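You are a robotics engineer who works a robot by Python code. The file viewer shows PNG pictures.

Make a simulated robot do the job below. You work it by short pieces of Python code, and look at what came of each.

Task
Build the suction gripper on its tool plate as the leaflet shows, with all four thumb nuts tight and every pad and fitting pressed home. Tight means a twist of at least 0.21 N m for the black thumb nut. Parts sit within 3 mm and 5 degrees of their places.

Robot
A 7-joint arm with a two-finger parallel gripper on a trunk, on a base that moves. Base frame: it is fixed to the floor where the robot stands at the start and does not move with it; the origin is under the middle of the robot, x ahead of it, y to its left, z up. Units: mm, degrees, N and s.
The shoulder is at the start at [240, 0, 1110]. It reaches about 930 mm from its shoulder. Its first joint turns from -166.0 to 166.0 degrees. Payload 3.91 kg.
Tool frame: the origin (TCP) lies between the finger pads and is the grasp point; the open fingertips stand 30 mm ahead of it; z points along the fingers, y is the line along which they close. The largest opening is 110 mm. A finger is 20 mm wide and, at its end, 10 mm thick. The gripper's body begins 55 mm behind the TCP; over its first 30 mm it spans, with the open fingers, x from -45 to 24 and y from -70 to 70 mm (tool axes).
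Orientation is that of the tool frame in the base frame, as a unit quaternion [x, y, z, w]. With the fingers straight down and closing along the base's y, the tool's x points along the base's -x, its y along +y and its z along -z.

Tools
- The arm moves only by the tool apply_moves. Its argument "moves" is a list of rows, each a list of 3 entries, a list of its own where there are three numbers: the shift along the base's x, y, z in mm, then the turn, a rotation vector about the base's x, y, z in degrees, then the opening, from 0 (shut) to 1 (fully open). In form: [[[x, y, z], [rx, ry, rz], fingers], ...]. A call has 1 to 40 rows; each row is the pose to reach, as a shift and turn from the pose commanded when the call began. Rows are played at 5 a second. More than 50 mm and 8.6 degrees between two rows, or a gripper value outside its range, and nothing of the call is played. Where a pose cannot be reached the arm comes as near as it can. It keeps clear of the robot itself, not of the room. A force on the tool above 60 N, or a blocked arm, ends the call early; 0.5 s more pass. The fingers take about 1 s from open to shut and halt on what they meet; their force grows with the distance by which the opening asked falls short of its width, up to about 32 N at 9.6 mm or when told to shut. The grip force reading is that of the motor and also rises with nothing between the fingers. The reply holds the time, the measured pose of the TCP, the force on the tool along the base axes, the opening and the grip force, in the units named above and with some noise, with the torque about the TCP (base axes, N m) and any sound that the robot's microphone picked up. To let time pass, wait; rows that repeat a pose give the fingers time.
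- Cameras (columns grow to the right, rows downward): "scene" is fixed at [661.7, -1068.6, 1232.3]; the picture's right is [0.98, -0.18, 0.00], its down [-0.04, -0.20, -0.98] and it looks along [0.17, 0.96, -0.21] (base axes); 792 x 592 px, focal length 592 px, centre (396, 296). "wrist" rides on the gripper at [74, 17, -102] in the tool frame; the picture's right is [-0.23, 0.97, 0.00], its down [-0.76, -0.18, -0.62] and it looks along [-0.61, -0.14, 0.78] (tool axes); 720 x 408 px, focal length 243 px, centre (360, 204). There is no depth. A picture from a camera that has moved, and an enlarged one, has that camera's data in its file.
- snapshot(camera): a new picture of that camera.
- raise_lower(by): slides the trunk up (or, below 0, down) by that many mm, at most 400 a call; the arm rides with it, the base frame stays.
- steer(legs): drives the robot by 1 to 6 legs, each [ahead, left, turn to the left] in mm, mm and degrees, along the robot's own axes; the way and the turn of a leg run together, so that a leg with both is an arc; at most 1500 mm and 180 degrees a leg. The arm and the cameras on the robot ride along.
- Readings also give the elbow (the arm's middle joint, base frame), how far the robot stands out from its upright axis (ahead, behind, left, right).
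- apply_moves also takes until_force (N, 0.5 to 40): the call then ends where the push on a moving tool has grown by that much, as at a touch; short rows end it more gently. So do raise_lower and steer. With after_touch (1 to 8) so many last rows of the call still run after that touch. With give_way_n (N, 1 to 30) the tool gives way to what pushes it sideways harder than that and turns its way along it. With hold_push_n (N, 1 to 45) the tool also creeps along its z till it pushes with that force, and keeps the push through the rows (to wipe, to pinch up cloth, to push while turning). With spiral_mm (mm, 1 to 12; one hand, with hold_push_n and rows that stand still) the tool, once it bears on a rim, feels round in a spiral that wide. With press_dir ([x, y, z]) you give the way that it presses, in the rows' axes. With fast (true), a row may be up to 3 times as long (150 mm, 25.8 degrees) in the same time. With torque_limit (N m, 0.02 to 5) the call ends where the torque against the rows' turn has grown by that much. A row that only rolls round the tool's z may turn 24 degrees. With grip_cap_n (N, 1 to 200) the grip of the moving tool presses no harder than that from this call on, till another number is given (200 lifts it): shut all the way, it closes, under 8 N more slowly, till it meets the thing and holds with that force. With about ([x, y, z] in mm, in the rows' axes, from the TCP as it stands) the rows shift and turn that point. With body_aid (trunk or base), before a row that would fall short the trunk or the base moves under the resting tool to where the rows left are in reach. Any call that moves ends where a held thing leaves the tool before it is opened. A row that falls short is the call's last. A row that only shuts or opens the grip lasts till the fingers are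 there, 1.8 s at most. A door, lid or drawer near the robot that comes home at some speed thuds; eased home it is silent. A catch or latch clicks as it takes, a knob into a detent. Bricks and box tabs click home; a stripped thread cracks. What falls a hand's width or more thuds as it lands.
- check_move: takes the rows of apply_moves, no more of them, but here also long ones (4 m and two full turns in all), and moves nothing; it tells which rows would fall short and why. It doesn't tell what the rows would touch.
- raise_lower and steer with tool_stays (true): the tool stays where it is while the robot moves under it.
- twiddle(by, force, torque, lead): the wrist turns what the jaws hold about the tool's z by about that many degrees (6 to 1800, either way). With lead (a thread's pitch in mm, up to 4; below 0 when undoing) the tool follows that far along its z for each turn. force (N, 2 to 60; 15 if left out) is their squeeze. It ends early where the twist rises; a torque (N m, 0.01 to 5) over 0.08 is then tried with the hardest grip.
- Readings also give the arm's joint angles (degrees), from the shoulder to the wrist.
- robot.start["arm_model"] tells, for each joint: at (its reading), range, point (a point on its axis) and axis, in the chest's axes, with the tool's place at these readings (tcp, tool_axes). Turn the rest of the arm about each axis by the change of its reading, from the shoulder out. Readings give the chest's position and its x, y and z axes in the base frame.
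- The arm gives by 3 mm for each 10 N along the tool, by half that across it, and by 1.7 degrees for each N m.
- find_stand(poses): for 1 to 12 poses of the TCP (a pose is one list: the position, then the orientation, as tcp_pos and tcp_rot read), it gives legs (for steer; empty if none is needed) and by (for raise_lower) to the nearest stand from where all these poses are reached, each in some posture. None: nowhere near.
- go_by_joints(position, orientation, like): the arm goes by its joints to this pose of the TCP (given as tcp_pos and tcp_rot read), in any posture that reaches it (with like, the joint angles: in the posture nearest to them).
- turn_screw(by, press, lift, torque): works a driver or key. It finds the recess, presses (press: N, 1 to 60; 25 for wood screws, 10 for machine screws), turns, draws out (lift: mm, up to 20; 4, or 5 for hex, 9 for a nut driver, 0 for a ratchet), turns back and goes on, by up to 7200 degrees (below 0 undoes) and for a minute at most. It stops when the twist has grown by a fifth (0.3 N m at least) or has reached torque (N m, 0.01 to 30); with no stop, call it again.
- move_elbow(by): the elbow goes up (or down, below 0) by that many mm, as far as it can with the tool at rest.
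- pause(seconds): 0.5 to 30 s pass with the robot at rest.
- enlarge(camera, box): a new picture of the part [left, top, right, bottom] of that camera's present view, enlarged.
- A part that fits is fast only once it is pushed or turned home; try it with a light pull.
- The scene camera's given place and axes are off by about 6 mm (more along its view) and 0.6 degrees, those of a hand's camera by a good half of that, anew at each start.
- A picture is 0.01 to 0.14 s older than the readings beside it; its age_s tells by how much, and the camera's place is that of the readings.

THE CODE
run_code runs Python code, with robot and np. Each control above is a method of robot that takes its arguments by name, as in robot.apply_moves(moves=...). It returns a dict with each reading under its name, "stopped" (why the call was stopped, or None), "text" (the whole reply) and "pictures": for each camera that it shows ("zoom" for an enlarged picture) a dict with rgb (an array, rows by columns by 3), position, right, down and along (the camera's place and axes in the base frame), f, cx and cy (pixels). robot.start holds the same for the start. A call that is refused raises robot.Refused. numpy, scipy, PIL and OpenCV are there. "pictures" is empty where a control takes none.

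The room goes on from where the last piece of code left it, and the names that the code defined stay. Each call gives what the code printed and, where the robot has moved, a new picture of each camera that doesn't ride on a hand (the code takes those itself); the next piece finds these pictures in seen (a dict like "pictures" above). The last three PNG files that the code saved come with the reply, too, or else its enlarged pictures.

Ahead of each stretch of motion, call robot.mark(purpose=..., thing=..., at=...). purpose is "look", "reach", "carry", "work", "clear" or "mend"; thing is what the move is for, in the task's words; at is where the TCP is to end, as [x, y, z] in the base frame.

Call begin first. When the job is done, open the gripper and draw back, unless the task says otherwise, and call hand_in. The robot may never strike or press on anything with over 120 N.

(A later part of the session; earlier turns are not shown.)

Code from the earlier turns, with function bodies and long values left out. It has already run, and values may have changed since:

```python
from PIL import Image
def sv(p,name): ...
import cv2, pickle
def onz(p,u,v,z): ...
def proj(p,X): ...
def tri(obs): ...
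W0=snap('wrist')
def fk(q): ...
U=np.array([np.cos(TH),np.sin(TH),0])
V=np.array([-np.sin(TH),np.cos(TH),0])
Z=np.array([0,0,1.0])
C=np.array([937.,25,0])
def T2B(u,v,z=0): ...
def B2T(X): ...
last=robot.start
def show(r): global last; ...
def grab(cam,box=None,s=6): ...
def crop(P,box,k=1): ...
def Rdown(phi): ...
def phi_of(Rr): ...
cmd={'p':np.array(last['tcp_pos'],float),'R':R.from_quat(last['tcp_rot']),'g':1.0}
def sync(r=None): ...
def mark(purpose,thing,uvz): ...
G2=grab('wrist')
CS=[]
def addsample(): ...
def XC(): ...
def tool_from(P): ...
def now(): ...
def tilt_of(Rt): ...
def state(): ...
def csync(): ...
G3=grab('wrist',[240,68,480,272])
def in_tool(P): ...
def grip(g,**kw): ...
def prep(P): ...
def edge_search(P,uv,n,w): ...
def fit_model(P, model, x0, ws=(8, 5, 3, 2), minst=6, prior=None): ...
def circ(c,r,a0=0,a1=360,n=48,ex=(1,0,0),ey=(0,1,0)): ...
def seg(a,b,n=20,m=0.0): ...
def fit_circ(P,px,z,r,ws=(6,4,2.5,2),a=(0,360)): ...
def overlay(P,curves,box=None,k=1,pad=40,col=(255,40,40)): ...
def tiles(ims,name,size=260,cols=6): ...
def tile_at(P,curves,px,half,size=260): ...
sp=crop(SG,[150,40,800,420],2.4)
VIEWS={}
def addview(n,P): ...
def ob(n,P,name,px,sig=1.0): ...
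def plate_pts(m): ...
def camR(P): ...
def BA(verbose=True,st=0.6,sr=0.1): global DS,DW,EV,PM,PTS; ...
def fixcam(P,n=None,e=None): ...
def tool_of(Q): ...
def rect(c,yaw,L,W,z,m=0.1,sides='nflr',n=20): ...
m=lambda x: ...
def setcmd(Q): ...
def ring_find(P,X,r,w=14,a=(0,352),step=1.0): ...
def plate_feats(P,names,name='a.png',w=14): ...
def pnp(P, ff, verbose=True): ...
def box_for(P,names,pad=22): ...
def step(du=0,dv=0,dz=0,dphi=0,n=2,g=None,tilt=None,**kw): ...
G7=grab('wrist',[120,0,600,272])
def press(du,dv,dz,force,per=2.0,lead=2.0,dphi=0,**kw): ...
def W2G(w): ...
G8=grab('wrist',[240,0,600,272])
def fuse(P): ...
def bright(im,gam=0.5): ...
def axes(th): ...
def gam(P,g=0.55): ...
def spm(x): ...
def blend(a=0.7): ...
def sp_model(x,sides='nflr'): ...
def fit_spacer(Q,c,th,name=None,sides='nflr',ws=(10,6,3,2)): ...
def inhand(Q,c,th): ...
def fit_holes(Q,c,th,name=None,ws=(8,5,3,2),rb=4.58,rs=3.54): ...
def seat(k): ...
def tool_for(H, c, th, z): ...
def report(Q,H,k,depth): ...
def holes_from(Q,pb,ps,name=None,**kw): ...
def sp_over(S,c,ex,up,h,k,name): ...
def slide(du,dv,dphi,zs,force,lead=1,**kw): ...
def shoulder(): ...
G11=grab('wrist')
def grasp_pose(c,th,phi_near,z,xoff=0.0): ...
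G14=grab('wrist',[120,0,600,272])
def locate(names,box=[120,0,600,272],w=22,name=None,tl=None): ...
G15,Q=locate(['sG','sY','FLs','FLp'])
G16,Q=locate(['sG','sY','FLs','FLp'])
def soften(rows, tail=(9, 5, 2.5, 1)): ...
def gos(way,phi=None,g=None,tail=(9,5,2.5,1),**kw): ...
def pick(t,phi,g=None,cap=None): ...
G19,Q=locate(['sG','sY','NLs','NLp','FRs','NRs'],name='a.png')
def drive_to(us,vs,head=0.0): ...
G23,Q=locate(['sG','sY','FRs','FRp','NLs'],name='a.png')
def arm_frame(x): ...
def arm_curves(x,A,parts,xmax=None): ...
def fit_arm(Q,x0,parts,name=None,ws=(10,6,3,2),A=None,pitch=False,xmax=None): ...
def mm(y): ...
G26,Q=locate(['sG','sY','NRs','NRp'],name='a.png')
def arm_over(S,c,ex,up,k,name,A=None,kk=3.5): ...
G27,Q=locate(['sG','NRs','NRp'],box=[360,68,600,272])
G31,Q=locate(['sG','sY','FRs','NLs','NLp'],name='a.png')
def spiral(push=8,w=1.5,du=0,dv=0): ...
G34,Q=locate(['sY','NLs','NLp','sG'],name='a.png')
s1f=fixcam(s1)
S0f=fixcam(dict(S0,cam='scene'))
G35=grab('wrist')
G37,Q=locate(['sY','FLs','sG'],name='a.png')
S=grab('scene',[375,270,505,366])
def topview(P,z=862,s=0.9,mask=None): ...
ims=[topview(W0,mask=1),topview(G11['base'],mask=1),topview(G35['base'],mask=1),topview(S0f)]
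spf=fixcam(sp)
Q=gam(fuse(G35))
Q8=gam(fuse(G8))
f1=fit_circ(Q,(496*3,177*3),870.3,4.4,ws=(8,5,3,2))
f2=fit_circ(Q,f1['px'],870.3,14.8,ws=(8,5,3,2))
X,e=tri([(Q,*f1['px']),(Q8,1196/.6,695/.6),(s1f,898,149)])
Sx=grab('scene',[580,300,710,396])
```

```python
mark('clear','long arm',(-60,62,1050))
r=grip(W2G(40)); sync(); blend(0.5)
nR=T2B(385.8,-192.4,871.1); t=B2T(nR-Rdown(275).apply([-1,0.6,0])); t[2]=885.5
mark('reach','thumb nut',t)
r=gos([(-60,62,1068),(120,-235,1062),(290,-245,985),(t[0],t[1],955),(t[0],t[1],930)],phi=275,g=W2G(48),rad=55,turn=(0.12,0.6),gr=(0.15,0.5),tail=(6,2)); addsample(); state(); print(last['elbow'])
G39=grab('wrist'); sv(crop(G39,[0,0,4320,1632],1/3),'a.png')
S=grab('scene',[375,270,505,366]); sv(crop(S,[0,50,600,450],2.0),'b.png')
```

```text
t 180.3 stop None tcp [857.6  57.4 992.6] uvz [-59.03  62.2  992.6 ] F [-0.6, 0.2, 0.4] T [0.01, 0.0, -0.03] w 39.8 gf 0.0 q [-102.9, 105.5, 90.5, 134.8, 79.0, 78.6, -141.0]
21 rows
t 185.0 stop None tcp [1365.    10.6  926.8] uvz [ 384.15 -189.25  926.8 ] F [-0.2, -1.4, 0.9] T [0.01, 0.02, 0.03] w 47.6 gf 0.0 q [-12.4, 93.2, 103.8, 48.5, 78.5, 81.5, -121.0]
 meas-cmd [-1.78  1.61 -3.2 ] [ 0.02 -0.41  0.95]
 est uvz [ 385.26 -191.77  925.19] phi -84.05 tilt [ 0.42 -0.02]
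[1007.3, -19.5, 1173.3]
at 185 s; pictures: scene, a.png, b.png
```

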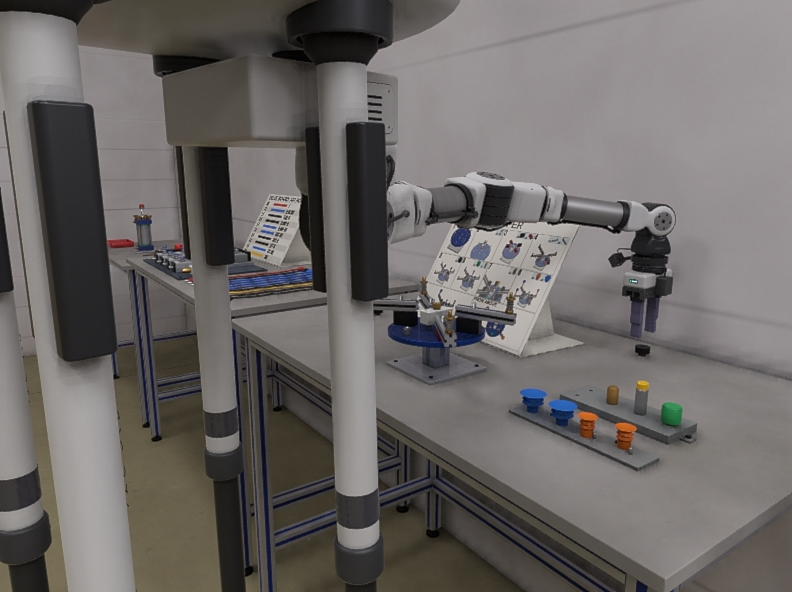

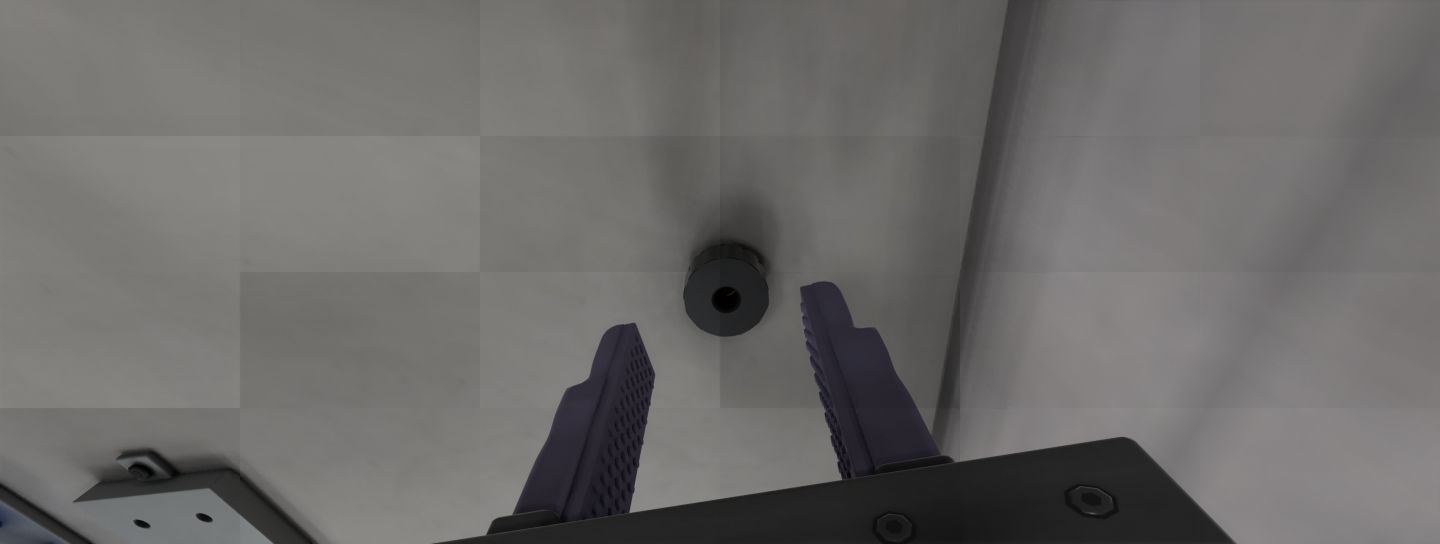

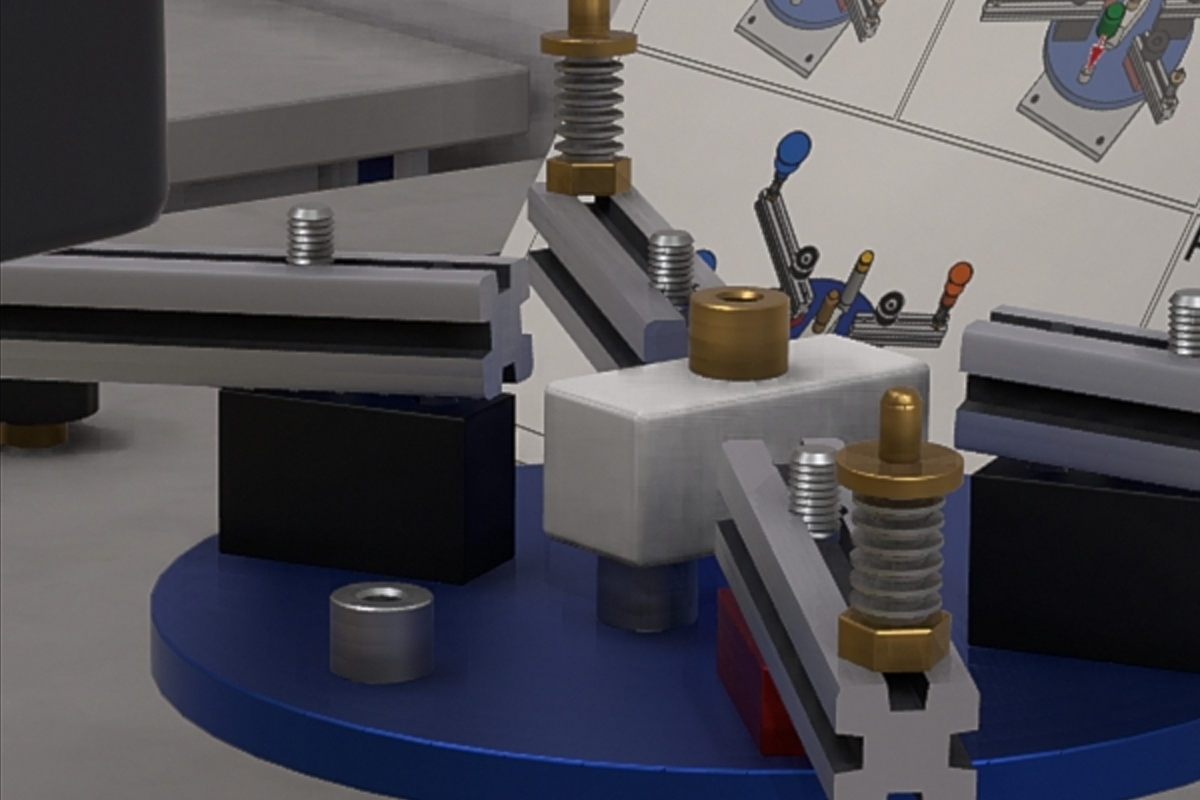

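```python
import io,contextlib
vs_={'G7':(G7,['sG','NLs','NRs','FLs']),'G14':(G14,['sG','sY','FLs']),'G15':(G15,['sG','sY','FLs']),'G16':(G16,['sG','sY','FLs']),'G19':(G19,['sY','NLs']),'G23':(G23,['sG','FRs']),'G26':(G26,['sG','NRs']),'G27':(G27,['sG','NRs']),'G31':(G31,['sG','FRs']),'G34':(G34,['sY','NLs']),'G37':(G37,['sY','FLs'])}
for n,(G,names) in vs_.items():
    with contextlib.redirect_stdout(io.StringIO()): ff=plate_feats(G,names,None,w=24)
    for k,f in ff.items():
        if f['inl']>0.6: ob(n,G,k,f['px'],0.5)
c_,Rx=XC(); print(c_,len(CS),np.std([c[0] for c in CS],0))
for n,Vw in VIEWS.items():
    if Vw['cam']=='wrist' and 'raw' not in Vw:
        Rt=camR(Vw)*Rx.inv(); Vw['raw']=Vw['position'].copy(); Vw['position']=0.5*(Vw['position']+Vw['tcp']+Rt.apply(c_))
BA(st=0.5,sr=0.06)
for P,pts in [(G39,[(634*3,323*3),(800*3,287*3)]),(G3,[(483,557),(941,457)])]:
    Q=fuse(P); p,Rt=tool_of(Q); Rm=Rt.as_matrix(); Qt=dict(Q,position=Rm.T@(Q['position']-p),right=Rm.T@Q['right'],down=Rm.T@Q['down'],along=Rm.T@Q['along'])
    print([onz(Qt,*q,28.5) for q in pts])
Q=fuse(G2); p,Rt=tool_of(Q); Rm=Rt.as_matrix(); Qt=dict(Q,position=Rm.T@(Q['position']-p),right=Rm.T@Q['right'],down=Rm.T@Q['down'],along=Rm.T@Q['along'])
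print([onz(Qt,q[0]+1200,q[1]+350,28.5) for q in [(617,637),(684,792),(1299,491)]])
```

```text
[  73.79   17.61 -101.36] 43 [0.91 0.83 0.97]
{'u0': (-15.77, 0.18), 'v0': (-11.41, 0.17), 'yaw': (0.62, 0.07), 'zt': (932.05, 3.05), 'hs': (11.55, 0.13), 'a': (18.02, 0.05), 'b': (70.03, 0.1), 'rp': (51.99, 0.09), 'rs': (75.02, 0.11), 'al': (30.01, 0.02), 'Ht': (57.53, 0.14), 'Hs': (43.53, 0.14), 'dp': (12.02, 0.11)}
DW [-0.8   1.81  1.44  0.16 -0.11 -0.08] [0.24 1.9  2.37 0.04 0.05 0.06] DS [-2.65 -3.43  6.45 -0.31 -0.09  0.11]
G5 [-0.27 -0.02  0.48 -0.02 -0.01  0.04]
G1 [ 0.14  0.1   0.09 -0.05  0.04 -0.01]
G2 [-0.36 -0.16 -0.56  0.02 -0.01 -0.02]
G3 [ 0.03  0.44 -0.07 -0.01  0.   -0.02]
G4 [-0.22  0.11  0.08 -0.01 -0.01  0.01]
G6 [ 0.28 -0.04 -0.41  0.03  0.02  0.  ]
G10 [ 0.53 -0.28 -0.18  0.01  0.03  0.02]
G11 [ 0.58 -0.21  0.07  0.02  0.03 -0.01]
G7 [-0.07  0.77  0.16 -0.03 -0.01 -0.01]
G14 [ 0.26 -0.2   0.43  0.08 -0.03  0.01]
G15 [ 0.19  0.02 -0.05 -0.03  0.06  0.02]
G16 [-0.12 -0.48 -0.42  0.01 -0.04 -0.01]
G19 [-0.47 -0.11  0.3   0.   -0.02  0.  ]
G23 [-0.22  0.39  0.4  -0.02 -0.01 -0.01]
G26 [ 0.05  0.24  0.28  0.01  0.01 -0.  ]
G27 [ 0.13 -1.35 -0.06  0.04 -0.01 -0.  ]
G31 [-0.06 -0.02 -0.19 -0.01  0.01 -0.03]
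G34 [-0.68  0.04 -0.24 -0.   -0.02  0.01]
G37 [ 0.16  0.35 -0.07 -0.01 -0.01  0.01]
rms 0.5243424540423132 [('G1', 'NRs', array([-2. ,  0.2])), ('G6', 'NLp', array([ 0.7, -2.2])), ('G5', 'NLp', array([2. , 0.7])), ('G10', 'NRp', array([-0.2,  2.2])), ('G11', 'NRp', array([-0.6,  2.2]))]
[array([  9.04, -25.17,  28.5 ]), array([ 9.25, 24.78, 28.5 ])]
[array([  8.99, -22.98,  28.5 ]), array([ 9.26, 22.97, 28.5 ])]
[array([  9.05, -34.2 ,  28.5 ]), array([-10.57, -34.15,  28.5 ]), array([ 9.14, 34.11, 28.5 ])]
at 185 s; pictures: none, as the robot has not moved
```

```python
def fit_nut(Q,px,z,name=None,ws=(8,5,3,2),free=False,arcs=((0,352),)):
    Q=gam(Q); c=onz(Q,*px,z)
    def m(x):
        zz=x[2] if free else z; cc=np.array([x[0],x[1],zz])
        return [circ(cc-Z*0.8,4.4,0,352,45)]+[circ(cc,14.8,a,b,30) for a,b in arcs]
    x,q=fit_model(Q,m,[c[0],c[1]]+([z] if free else []),ws=ws,minst=3); X=np.array([x[0],x[1],x[2] if free else z]); print('nut',B2T(X),q)
    if name: Image.fromarray(overlay(Q,m(x),k=2)).save(name)
    return X
Q=fuse(G39); X=fit_nut(Q,(727*3,299*3),871.4,'b.png'); fit_nut(Q,proj(Q,X),871.4,free=True)
t=B2T(X); t[2]=886; print(t)
blend(0.7)
G40=pick(t,276); sv(gam(crop(G40,[300,200,1140,1100],1)),'a.png')
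```

```text
nut [ 386.22 -192.63  871.4 ] {'med': 0.21210387825303229, 'inl': 0.8266666666666667}
nut [ 386.2  -192.94  870.75] {'med': 0.08426607083275892, 'inl': 0.8933333333333333}
[ 386.22 -192.63  886.  ]
4 rows
t 186.0 stop None tcp [1369.2    9.2  884.2] uvz [ 387.41 -192.26  884.2 ] F [0.9, 0.4, -0.1] T [-0.03, -0.01, -0.01] w 47.6 gf 0.1 q [-10.4, 89.6, 105.2, 44.9, 79.6, 79.2, -119.6]
 meas-cmd [ 0.93  0.83 -1.8 ] [ 0.21  0.14 -0.05]
t 187.1 stop None tcp [1369.3    9.2  883.9] uvz [ 387.5 -192.3  883.9] F [-0.5, 0.5, 0.5] T [-0.01, 0.0, -0.02] w 26.9 gf 32.7 q [-10.2, 89.5, 104.9, 44.3, 79.3, 79.5, -119.1]
 est uvz [ 386.26 -192.27  884.83] phi -84.11 tilt [-0.36 -0.2 ]
at 187 s; pictures: scene, b.png, a.png
```

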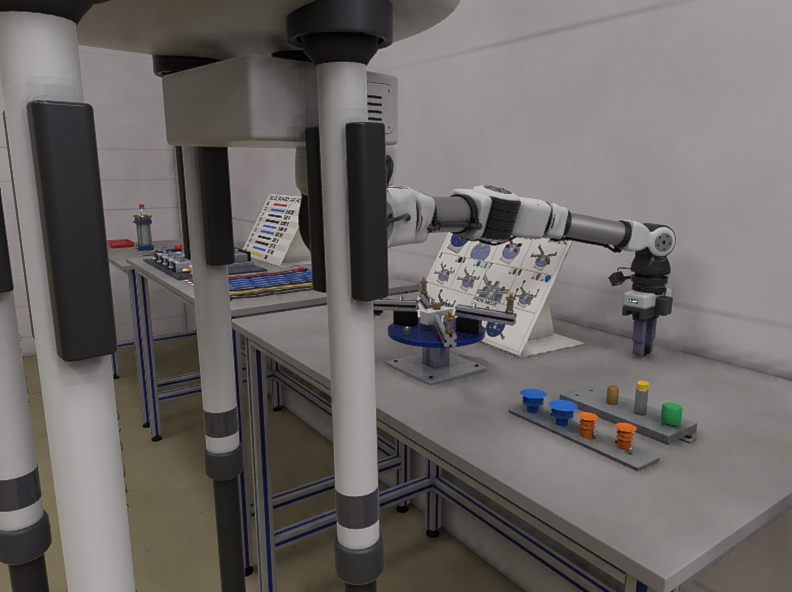

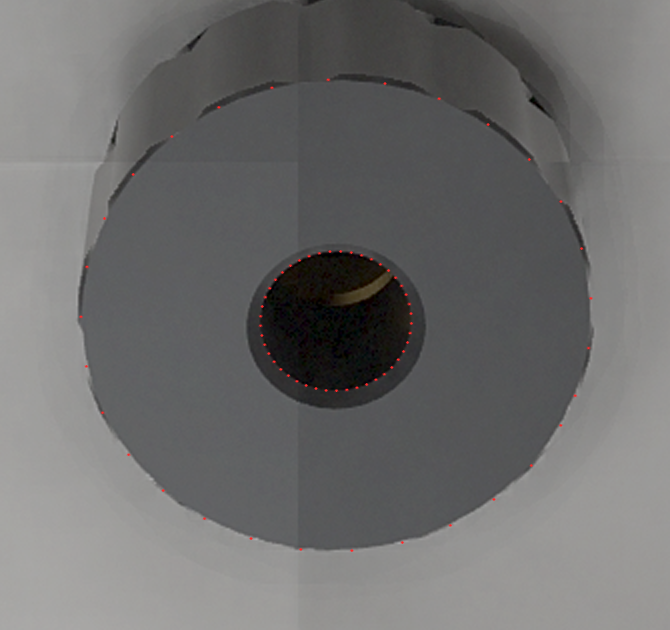

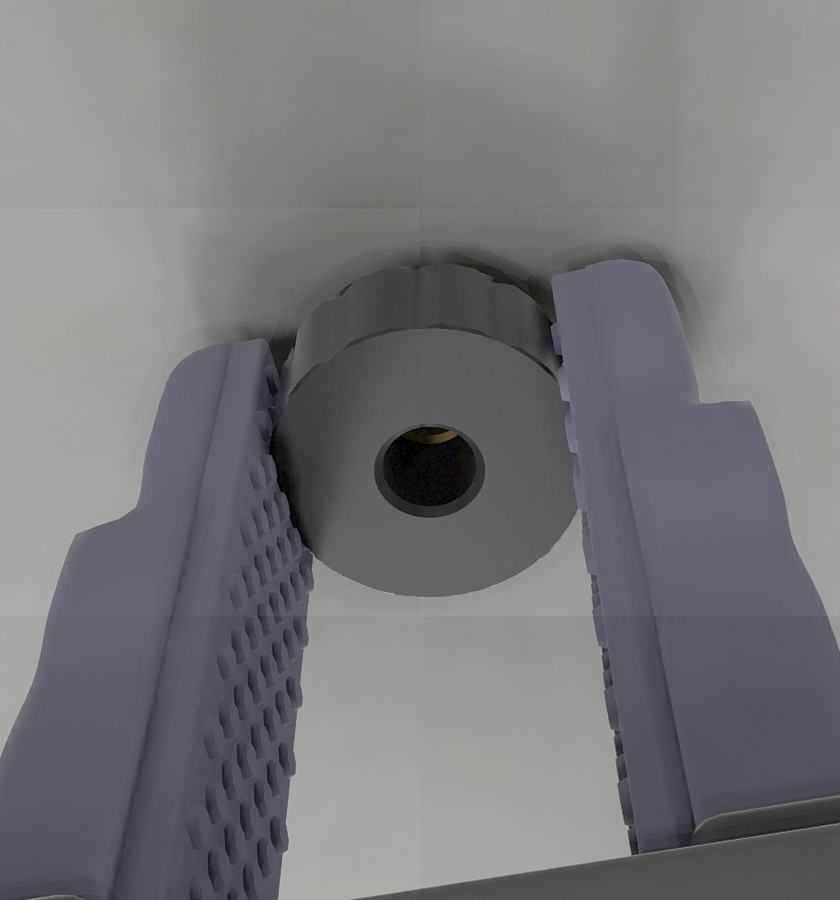

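```python
def nut_inhand(G,px,name='a.png'):
    Q=fuse(G); p,Rt=tool_of(Q); a=phi_of(Rt)+24.3
    X=fit_nut(Q,px,p[2]-13.5,name,free=True,arcs=((a-50,a+50),(a+125,a+235)))
    h=Rt.inv().apply(X-p); print('in hand',h); return dict(c=h,ex=np.array([-1.,0,0]),up=np.array([0,0,-1.]))
H=nut_inhand(G40,(730,671))
def tool_over(H,X,phi,gap,depth):
    p=np.array(X)-Rdown(phi).apply(H['c']); t=B2T(p); t[2]=X[2]+H['c'][2]+depth+gap; return t
t=tool_over(H,PTS['FRs'],288,6,19); print(t)
blend(0.5); mark('carry','thumb nut',(t[0],t[1],t[2]-8))
r=gos([(386,-192.5,945),(280,-245,1005),(120,-215,1066),(t[0],t[1],1066),t],phi=288,rad=55,turn=(0.5,0.9),tail=(9,5,2.5,1,0.3)); print(r['elbow'],r['joints allow a turn about the tool\'s z of'])
pc=cmd['p'].copy()
G41,Q=locate(['FRs','NRs','sY','sG'],name='a.png')
def rep2(Q,H,X,depth):
    p,Rt=tool_of(Q); c=p+Rt.apply(H['c']); up=Rt.apply(H['up']); cb=c-up*depth; e=B2T(X)-B2T(cb)
    print('tool',B2T(p),'phi %.2f'%phi_of(Rt),'tilt',tilt_of(Rt),'| need du,dv',e[:2],'gap %.1f'%(-e[2]),'| meas-cmd',B2T(p)-B2T(cmd['p']))
    cmd['p'],cmd['R']=p,Rt; return e,c,up
e,c,up=rep2(Q,H,PTS['FRs'],19)
def round_over(S,c,up,prof,X,name,k=6,extra=[]):
    cur=[circ(c-up*h,r_,0,350,36) for h,r_ in prof]+[circ(X,3,n=24)]+extra
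    Image.fromarray(overlay(fixcam(S),cur,k=k,pad=20)).save(name)
NUT=[(0,14.8),(12,14.8),(19,8)]
S=grab('scene',[410,250,540,346]); round_over(S,c,up,NUT,PTS['FRs'],'b.png')
```

```text
nut [ 386.88 -192.74  870.86] {'med': 0.2089515033615778, 'inl': 0.8761904761904762}
in hand [-0.42  0.04 13.51]
[  22.28  -75.59 1028.09]
20 rows
t 191.4 stop None tcp [ 988.   -35.5 1029.7] uvz [  21.58  -76.13 1029.7 ] F [0.0, -0.5, 0.6] T [0.02, 0.02, -0.01] w 26.9 gf 31.5 q [-76.4, 104.9, 83.9, 134.6, 75.4, 84.0, -156.4]
 meas-cmd [-0.41 -0.78  1.61] [0.15 0.06 0.05]
[645.2, 76.9, 1265.2] [330.0, -10.0]
FRs [ 4.78 15.6 ] 3.0 0.87 0.09
NRs [-5.41 -5.24] 2.98 0.14 0.96
sY [-4.63 -3.7 ] 3.97 0.06 1.0
sG [-5.26 -7.44] 3.97 0.06 0.98
pnp e [ 0.4   0.45 -0.01 -0.01  0.08 -0.08] res {'NRs': [0.0, -0.3], 'sY': [0.2, -0.1], 'sG': [-0.2, 0.4]}
tool [  21.33  -76.67 1028.71] phi -71.94 tilt [0.08 0.24] | need du,dv [0.9  0.94] gap 6.6 | meas-cmd [-0.95 -1.08  0.62]
at 191 s; pictures: scene, a.png, b.png
```

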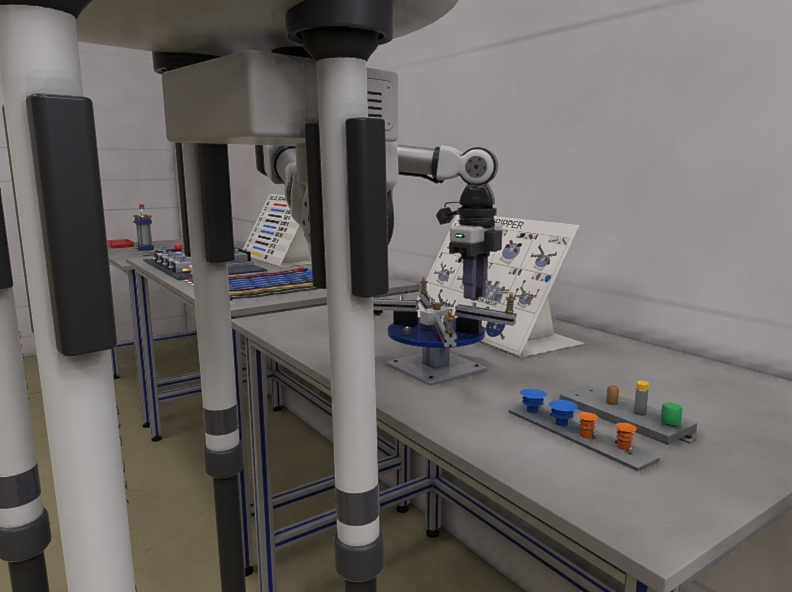

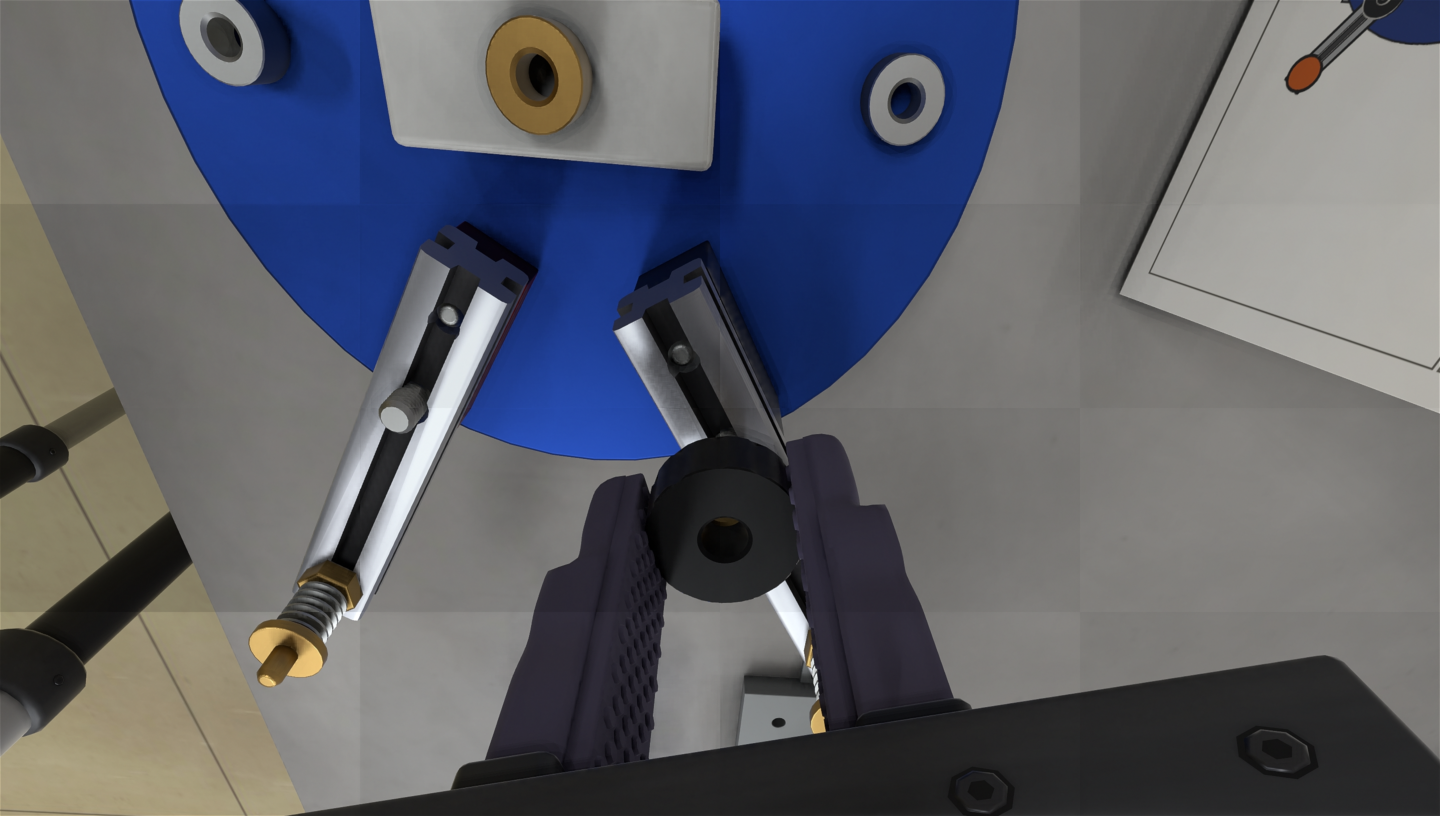

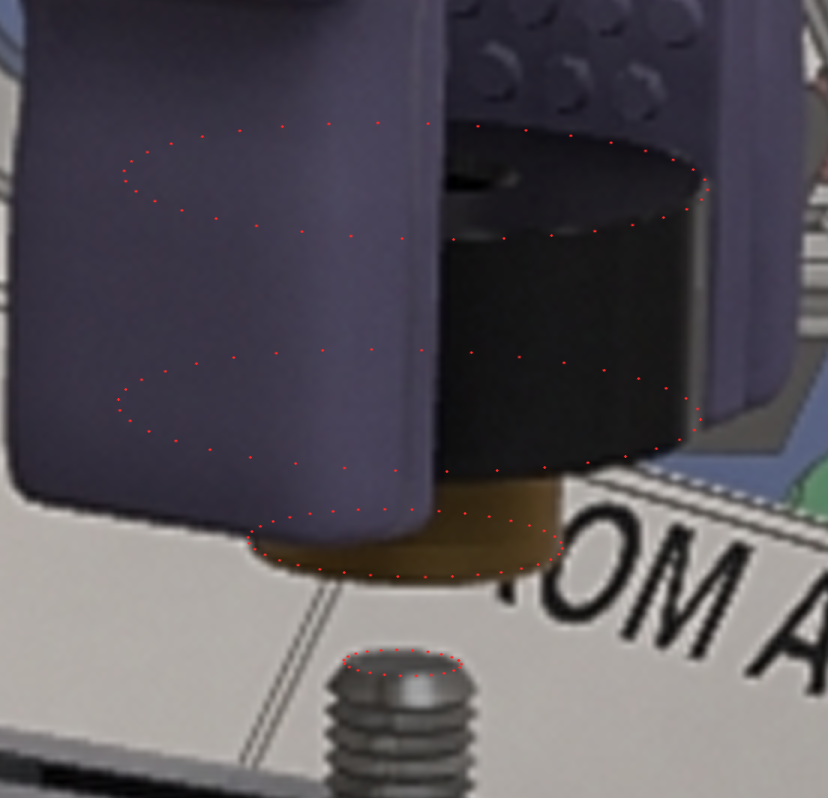

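```python
r=slide(0.75,0.8,0,[1.5,3,4.5,6,7.5,9,10.5,12,13.5,15,16.5,18,19.5],4,lead=1); print(r.get('heard'))
G42,Q=locate(['NRs','sY','sG'],box=[120,0,600,204]); e,c,up=rep2(Q,H,PTS['FRs'],19)
S=grab('scene',[410,250,540,346]); round_over(S,c,up,NUT,PTS['FRs'],'b.png',extra=[circ(PTS['FRs']-Z*10,4)])
```

```text
t 193.3 stop stopped in row 7: the force on the tool changed by as much as was asked; the commanded pose now lies on the row's line, as far along as the tool got tcp [ 988.4  -34.3 1022. ] uvz [  22.44  -75.2  1022.  ] F [-0.1, 0.2, -0.6] T [-0.03, 0.06, 0.0] w 26.9 gf 31.9 q [-76.1, 104.5, 85.2, 134.5, 76.5, 83.4, -156.4]

None
NRs [-4.44 -2.42] 2.98 0.14 0.93
sY [-6.16 -2.71] 3.97 0.05 1.0
sG [-4.  -1.4] 3.97 0.07 1.0
pnp e [ 0.64  0.4  -0.14  0.02 -0.04  0.02] res {'NRs': [0.4, -0.3], 'sY': [0.1, 0.3], 'sG': [-0.5, 0.0]}
tool [  22.92  -75.68 1021.22] phi -71.92 tilt [0.11 0.23] | need du,dv [-0.7  -0.04] gap -0.9 | meas-cmd [ 0.47 -0.48 -0.78]
at 193 s; pictures: scene, b.png
```

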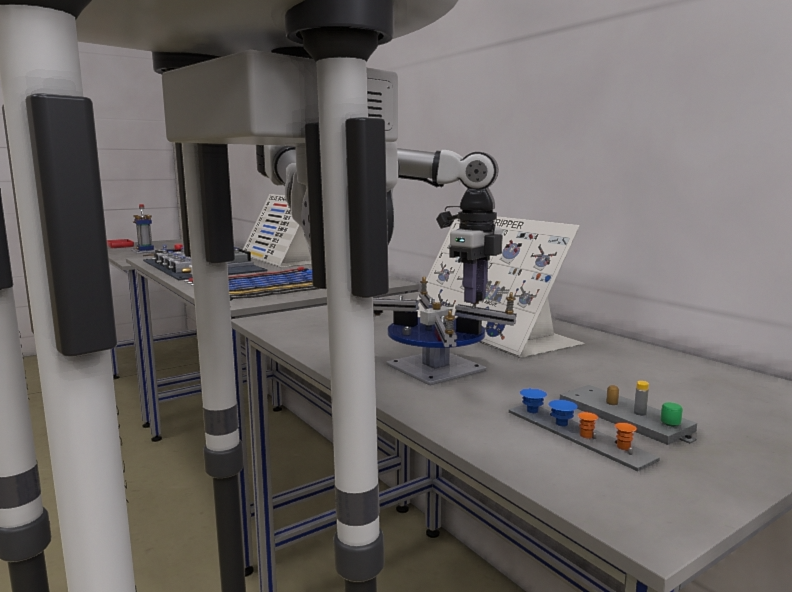

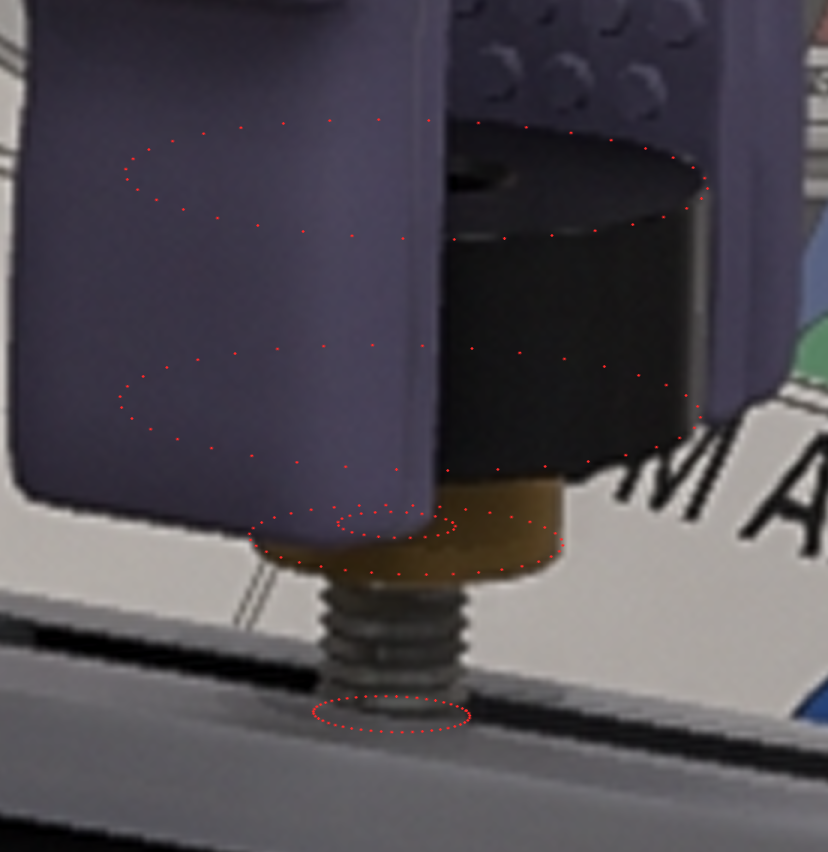

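```python
def roll(total,du=0,dv=0,per=21,g=None,dz=0,**kw):
    g=cmd['g'] if g is None else g; d=U*du+V*dv; rows=[]
    angs=[np.sign(total)*min(6,abs(total))]; n=int(np.ceil((abs(total)-6)/per))
    angs+=list(np.linspace(angs[0],total,n+1)[1:])
    for a in angs: rows.append([[float(x) for x in d+Z*dz*a/total],[0,0,float(-a)],g])
    r=robot.apply_moves(moves=rows,**kw); show(r); cmd['g']=g; sync(); print(r.get('heard'),r["joints allow a turn about the tool's z of"]); return r
mark('work','thumb nut',(22.3,-75.7,1012))
r=roll(315,du=-0.5,hold_push_n=6,torque_limit=0.18); state()
S=grab('scene',[410,250,540,346]); sv(crop(S,[310,220,490,380],5),'b.png')
```

```text
t 196.9 stop None tcp [ 988.7  -35.  1016.4] uvz [  22.43  -75.96 1016.4 ] F [-0.4, 0.9, 6.4] T [0.0, 0.06, 0.03] w 26.9 gf 31.3 q [-73.7, 87.2, 79.0, 134.6, 84.1, 100.0, 155.9]
None [10.0, -330.0]
 est uvz [  21.62  -77.01 1016.49] phi -27.10 tilt [-0.13  0.14]
at 197 s; pictures: scene, b.png
```

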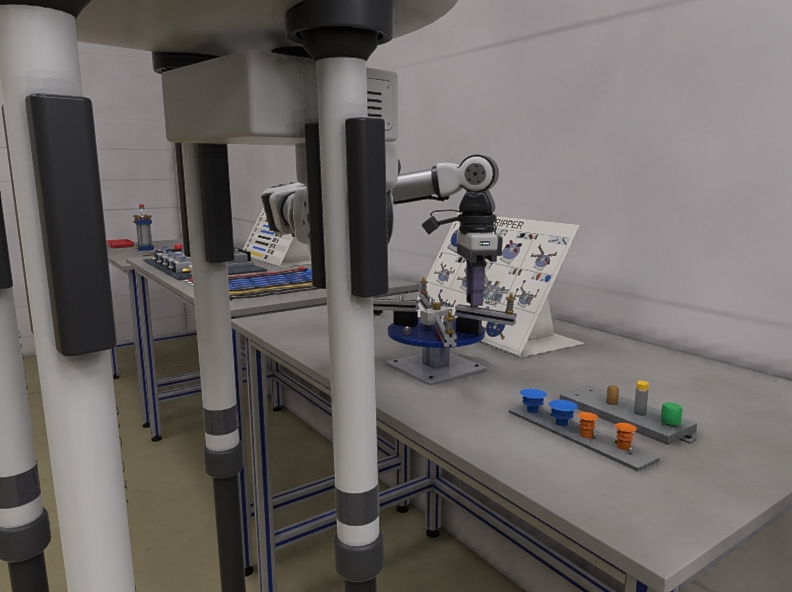

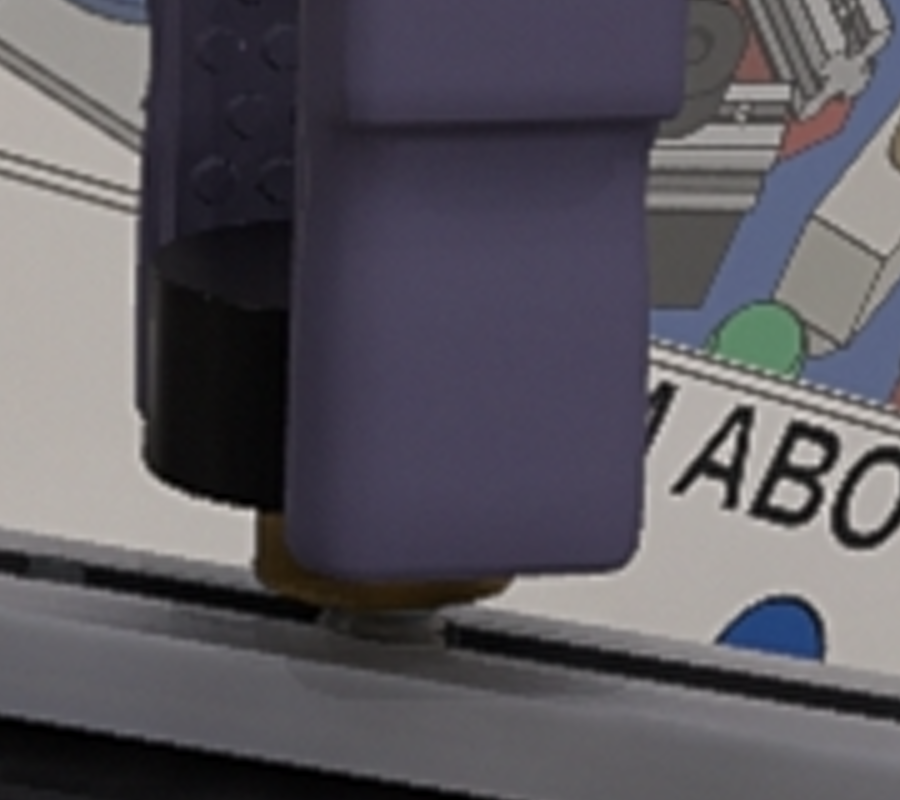

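```python
r=robot.apply_moves(moves=[[[0,0,2.0],[0,0,0],0.0]]); show(r)
r=robot.twiddle(by=1500,force=20,torque=0.32,lead=1.5); show(r); print(r['text']); sync(); state()
S=grab('scene',[410,250,540,346]); sv(crop(S,[230,180,680,480],2.6),'b.png')
```

```text
t 197.5 stop None tcp [ 988.7  -35.  1016.4] uvz [  22.43  -75.96 1016.4 ] F [-0.2, 0.5, 0.9] T [0.0, 0.02, -0.05] w 26.9 gf 32.7 q [-74.0, 88.9, 79.4, 134.6, 83.2, 98.4, 156.0]
t 265.0 stop None tcp [ 988.2  -34.1 1011.9] uvz [  22.34  -74.93 1011.9 ] F [0.0, 0.4, -0.2] T [-0.04, -0.02, -0.02] w 42.1 gf 0.0 q [-75.0, 95.1, 82.5, 134.6, 81.0, 91.9, 147.4]
time: 265.0
tcp_pos: [988.2, -34.1, 1011.9]
tcp_rot: [-0.058, 0.998, 0.001, -0.003]
force: [0.0, 0.4, -0.2]
mean force: [0.13, 0.08, 0.05]
torque: [-0.04, -0.02, -0.02]
grip_width: 42.1
grasp_force: 0.0
joint angles: [-75.0, 95.1, 82.5, 134.6, 81.0, 91.9, 147.4]
elbow: [650.2, 89.5, 1201.1]
trunk travel left (down, up): [-681.0, 2.0]
robot x, y, heading: [538.2, -392.5, 34.1]
stands out: [626.0, 340.0, 403.0, 340.0]
chest position: [652.2, -315.1, 1165.2]
chest axes: [[0.8271, 0.562, 0.0], [-0.562, 0.8271, 0.0], [0.0, 0.0, 1.0]]
fingers rolled: 1070.0
strokes: 7
 est uvz [  22.51  -76.18 1013.2 ] phi -17.64 tilt [-0.14  0.13]
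at 265 s; pictures: scene, b.png
```

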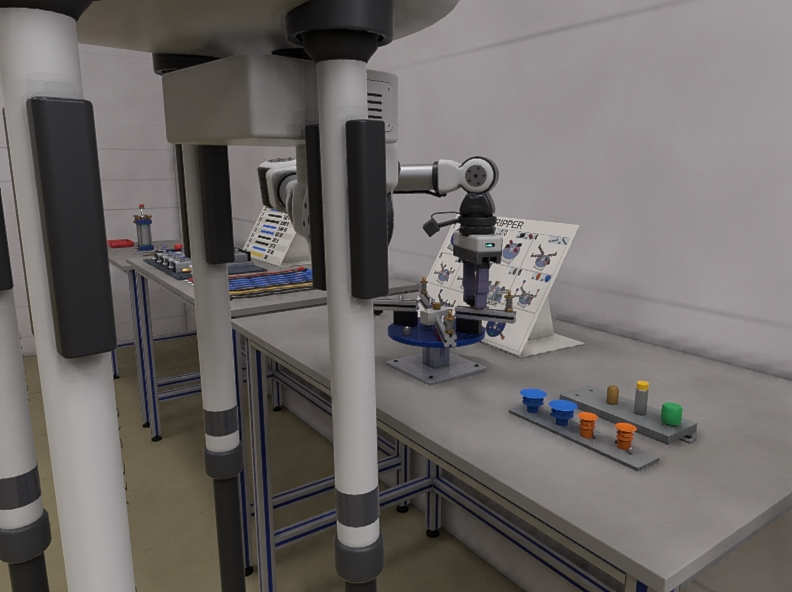

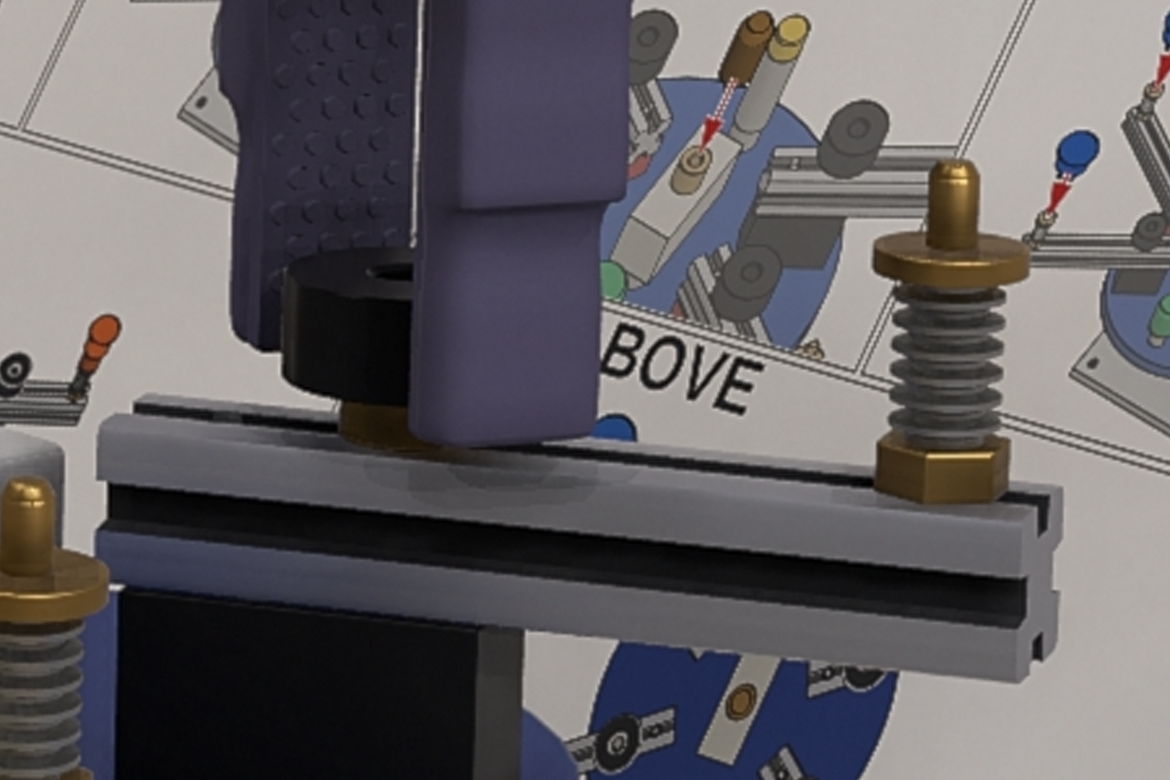

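```python
print({k:v for k,v in r.items() if k not in('text','pictures')}.keys())
r=grip(0); print(r['torque'])
rows=[[[0,0,0],[0,0,float(-a)],0.0] for a in np.arange(2,22.1,2)]
print(robot.check_move(moves=rows)['text'])
r=robot.apply_moves(moves=rows,torque_limit=0.3); show(r); print(r['text']); sync()
```

```text
dict_keys(['stopped', 'time', 'tcp_pos', 'tcp_rot', 'force', 'mean force', 'torque', 'grip_width', 'grasp_force', 'joint angles', 'elbow', 'trunk travel left (down, up)', 'robot x, y, heading', 'stands out', 'chest position', 'chest axes', 'fingers rolled', 'strokes'])
t 266.0 stop None tcp [ 988.2  -34.  1011.9] uvz [  22.38  -74.84 1011.9 ] F [-0.3, -0.4, -1.3] T [0.01, 0.01, -0.01] w 26.8 gf 31.7 q [-75.0, 95.1, 82.5, 134.6, 81.0, 91.9, 147.4]
[0.01, 0.01, -0.01]
every row is in reach
t 268.6 stop None tcp [ 988.2  -34.1 1011.9] uvz [  22.34  -74.93 1011.9 ] F [0.1, -0.8, 0.2] T [-0.02, 0.01, 0.06] w 26.8 gf 32.0 q [-74.8, 93.8, 82.0, 134.7, 81.7, 93.2, 168.9]
time: 268.6
tcp_pos: [988.2, -34.1, 1011.9]
tcp_rot: [0.132, 0.991, 0.001, -0.002]
force: [0.1, -0.8, 0.2]
torque: [-0.02, 0.01, 0.06]
grip_width: 26.8
grasp_force: 32.0
joint angles: [-74.8, 93.8, 82.0, 134.7, 81.7, 93.2, 168.9]
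elbow: [649.9, 91.1, 1192.5]
joints allow a turn about the tool's z of: [0.0, -240.0]
trunk travel left (down, up): [-681.0, 2.0]
robot x, y, heading: [538.2, -392.5, 34.1]
stands out: [634.0, 340.0, 402.0, 340.0]
chest position: [652.1, -315.1, 1165.2]
chest axes: [[0.8271, 0.562, 0.0], [-0.562, 0.8271, 0.0], [0.0, 0.0, 1.0]]
at 269 s; pictures: scene
```

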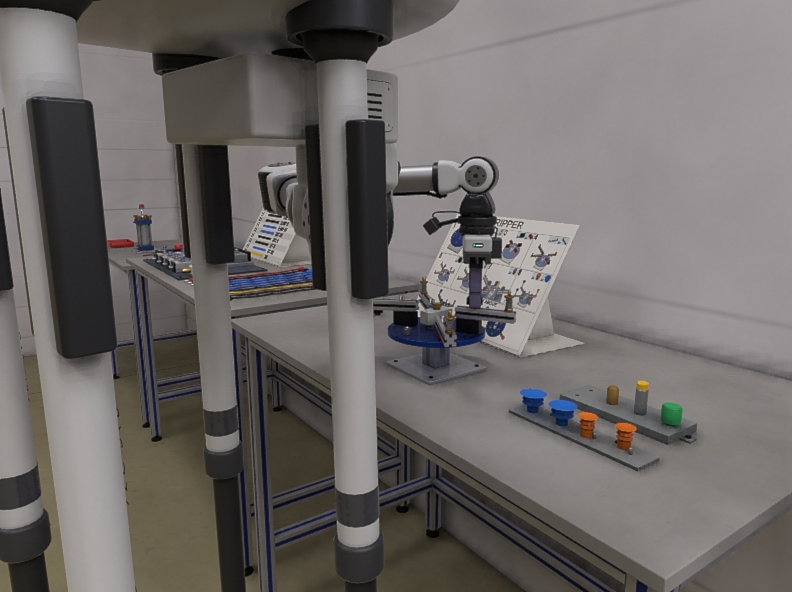

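```python
def back(angle,gopen=W2G(39),dz=0.0,du=0,dv=0):
    # open, roll back, shut again: one flowing call
    n=int(np.ceil(angle/23)); d=U*du+V*dv+Z*dz; dd=[float(x) for x in d]
    r=robot.apply_moves(moves=[[[0,0,0],[0,0,0],gopen],[dd,[0,0,4.0],gopen]]+[[dd,[0,0,float(a)],gopen] for a in np.linspace(4,angle,n+1)[1:]]+[[dd,[0,0,float(angle)],0.0]])
    show(r); cmd['g']=0.0; sync(); return r
def tighten(total,per=3.0,lim=0.3,lead=1.5):
    n=min(40,int(round(total/per))); rows=[[[0,0,0],[0,0,float(-per*(i+1))],0.0] for i in range(n)]
    j0=last['joint angles'][6]
    r=robot.apply_moves(moves=rows,torque_limit=lim); show(r); sync(); print('turned',round(r['joint angles'][6]-j0,1),r.get('heard')); return r
r=back(125)
r=tighten(120); print(r['text'])
```

```text
t 271.9 stop None tcp [ 988.   -34.1 1012.3] uvz [  22.16  -74.85 1012.3 ] F [1.1, 0.2, -0.2] T [0.03, -0.09, 0.04] w 28.0 gf 32.2 q [-76.0, 103.3, 85.7, 134.7, 77.5, 83.6, 45.5]
t 280.7 stop None tcp [ 987.9  -34.  1012. ] uvz [  22.11  -74.72 1012.  ] F [-4.1, -0.5, 0.0] T [0.04, -0.05, 0.27] w 28.0 gf 31.8 q [-75.0, 94.3, 82.2, 134.7, 81.4, 92.6, 163.7]
turned 118.2 None
time: 280.7
tcp_pos: [987.9, -34.0, 1012.0]
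tcp_rot: [0.084, 0.996, 0.001, 0.0]
force: [-4.1, -0.5, 0.0]
torque: [0.04, -0.05, 0.27]
grip_width: 28.0
grasp_force: 31.8
joint angles: [-75.0, 94.3, 82.2, 134.7, 81.4, 92.6, 163.7]
elbow: [649.5, 89.6, 1196.0]
joints allow a turn about the tool's z of: [10.0, -240.0]
trunk travel left (down, up): [-681.0, 2.0]
robot x, y, heading: [538.1, -392.5, 34.1]
stands out: [632.0, 340.0, 403.0, 340.0]
chest position: [651.9, -315.0, 1165.2]
chest axes: [[0.8271, 0.5621, 0.0002], [-0.5621, 0.8271, -0.0002], [-0.0003, 0.0, 1.0]]
at 281 s; pictures: scene
```

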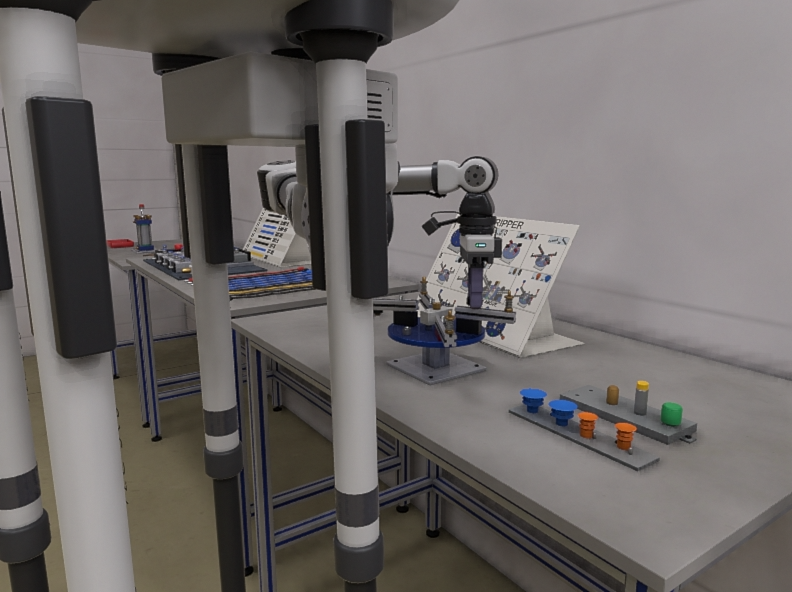

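```python
rows=[[[0,0,0],[0,0,float(-a)],0.0] for a in (2,4,6,7)]
r=robot.apply_moves(moves=rows,torque_limit=0.15); show(r); sync(); print(r.get('heard'))
G43=grab('wrist',[240,68,480,272]); sv(gam(crop(G43,[300,200,1140,1100],1)),'a.png')
S=grab('scene',[410,250,540,346]); sv(crop(S,[230,180,680,480],2.6),'b.png')
```

```text
t 281.9 stop None tcp [ 987.9  -34.  1012. ] uvz [  22.11  -74.72 1012.  ] F [-1.1, 0.4, -0.5] T [0.02, 0.01, 0.34] w 28.0 gf 32.1 q [-75.0, 93.9, 82.0, 134.7, 81.6, 93.0, 170.3]
None
at 282 s; pictures: scene, a.png, b.png
```

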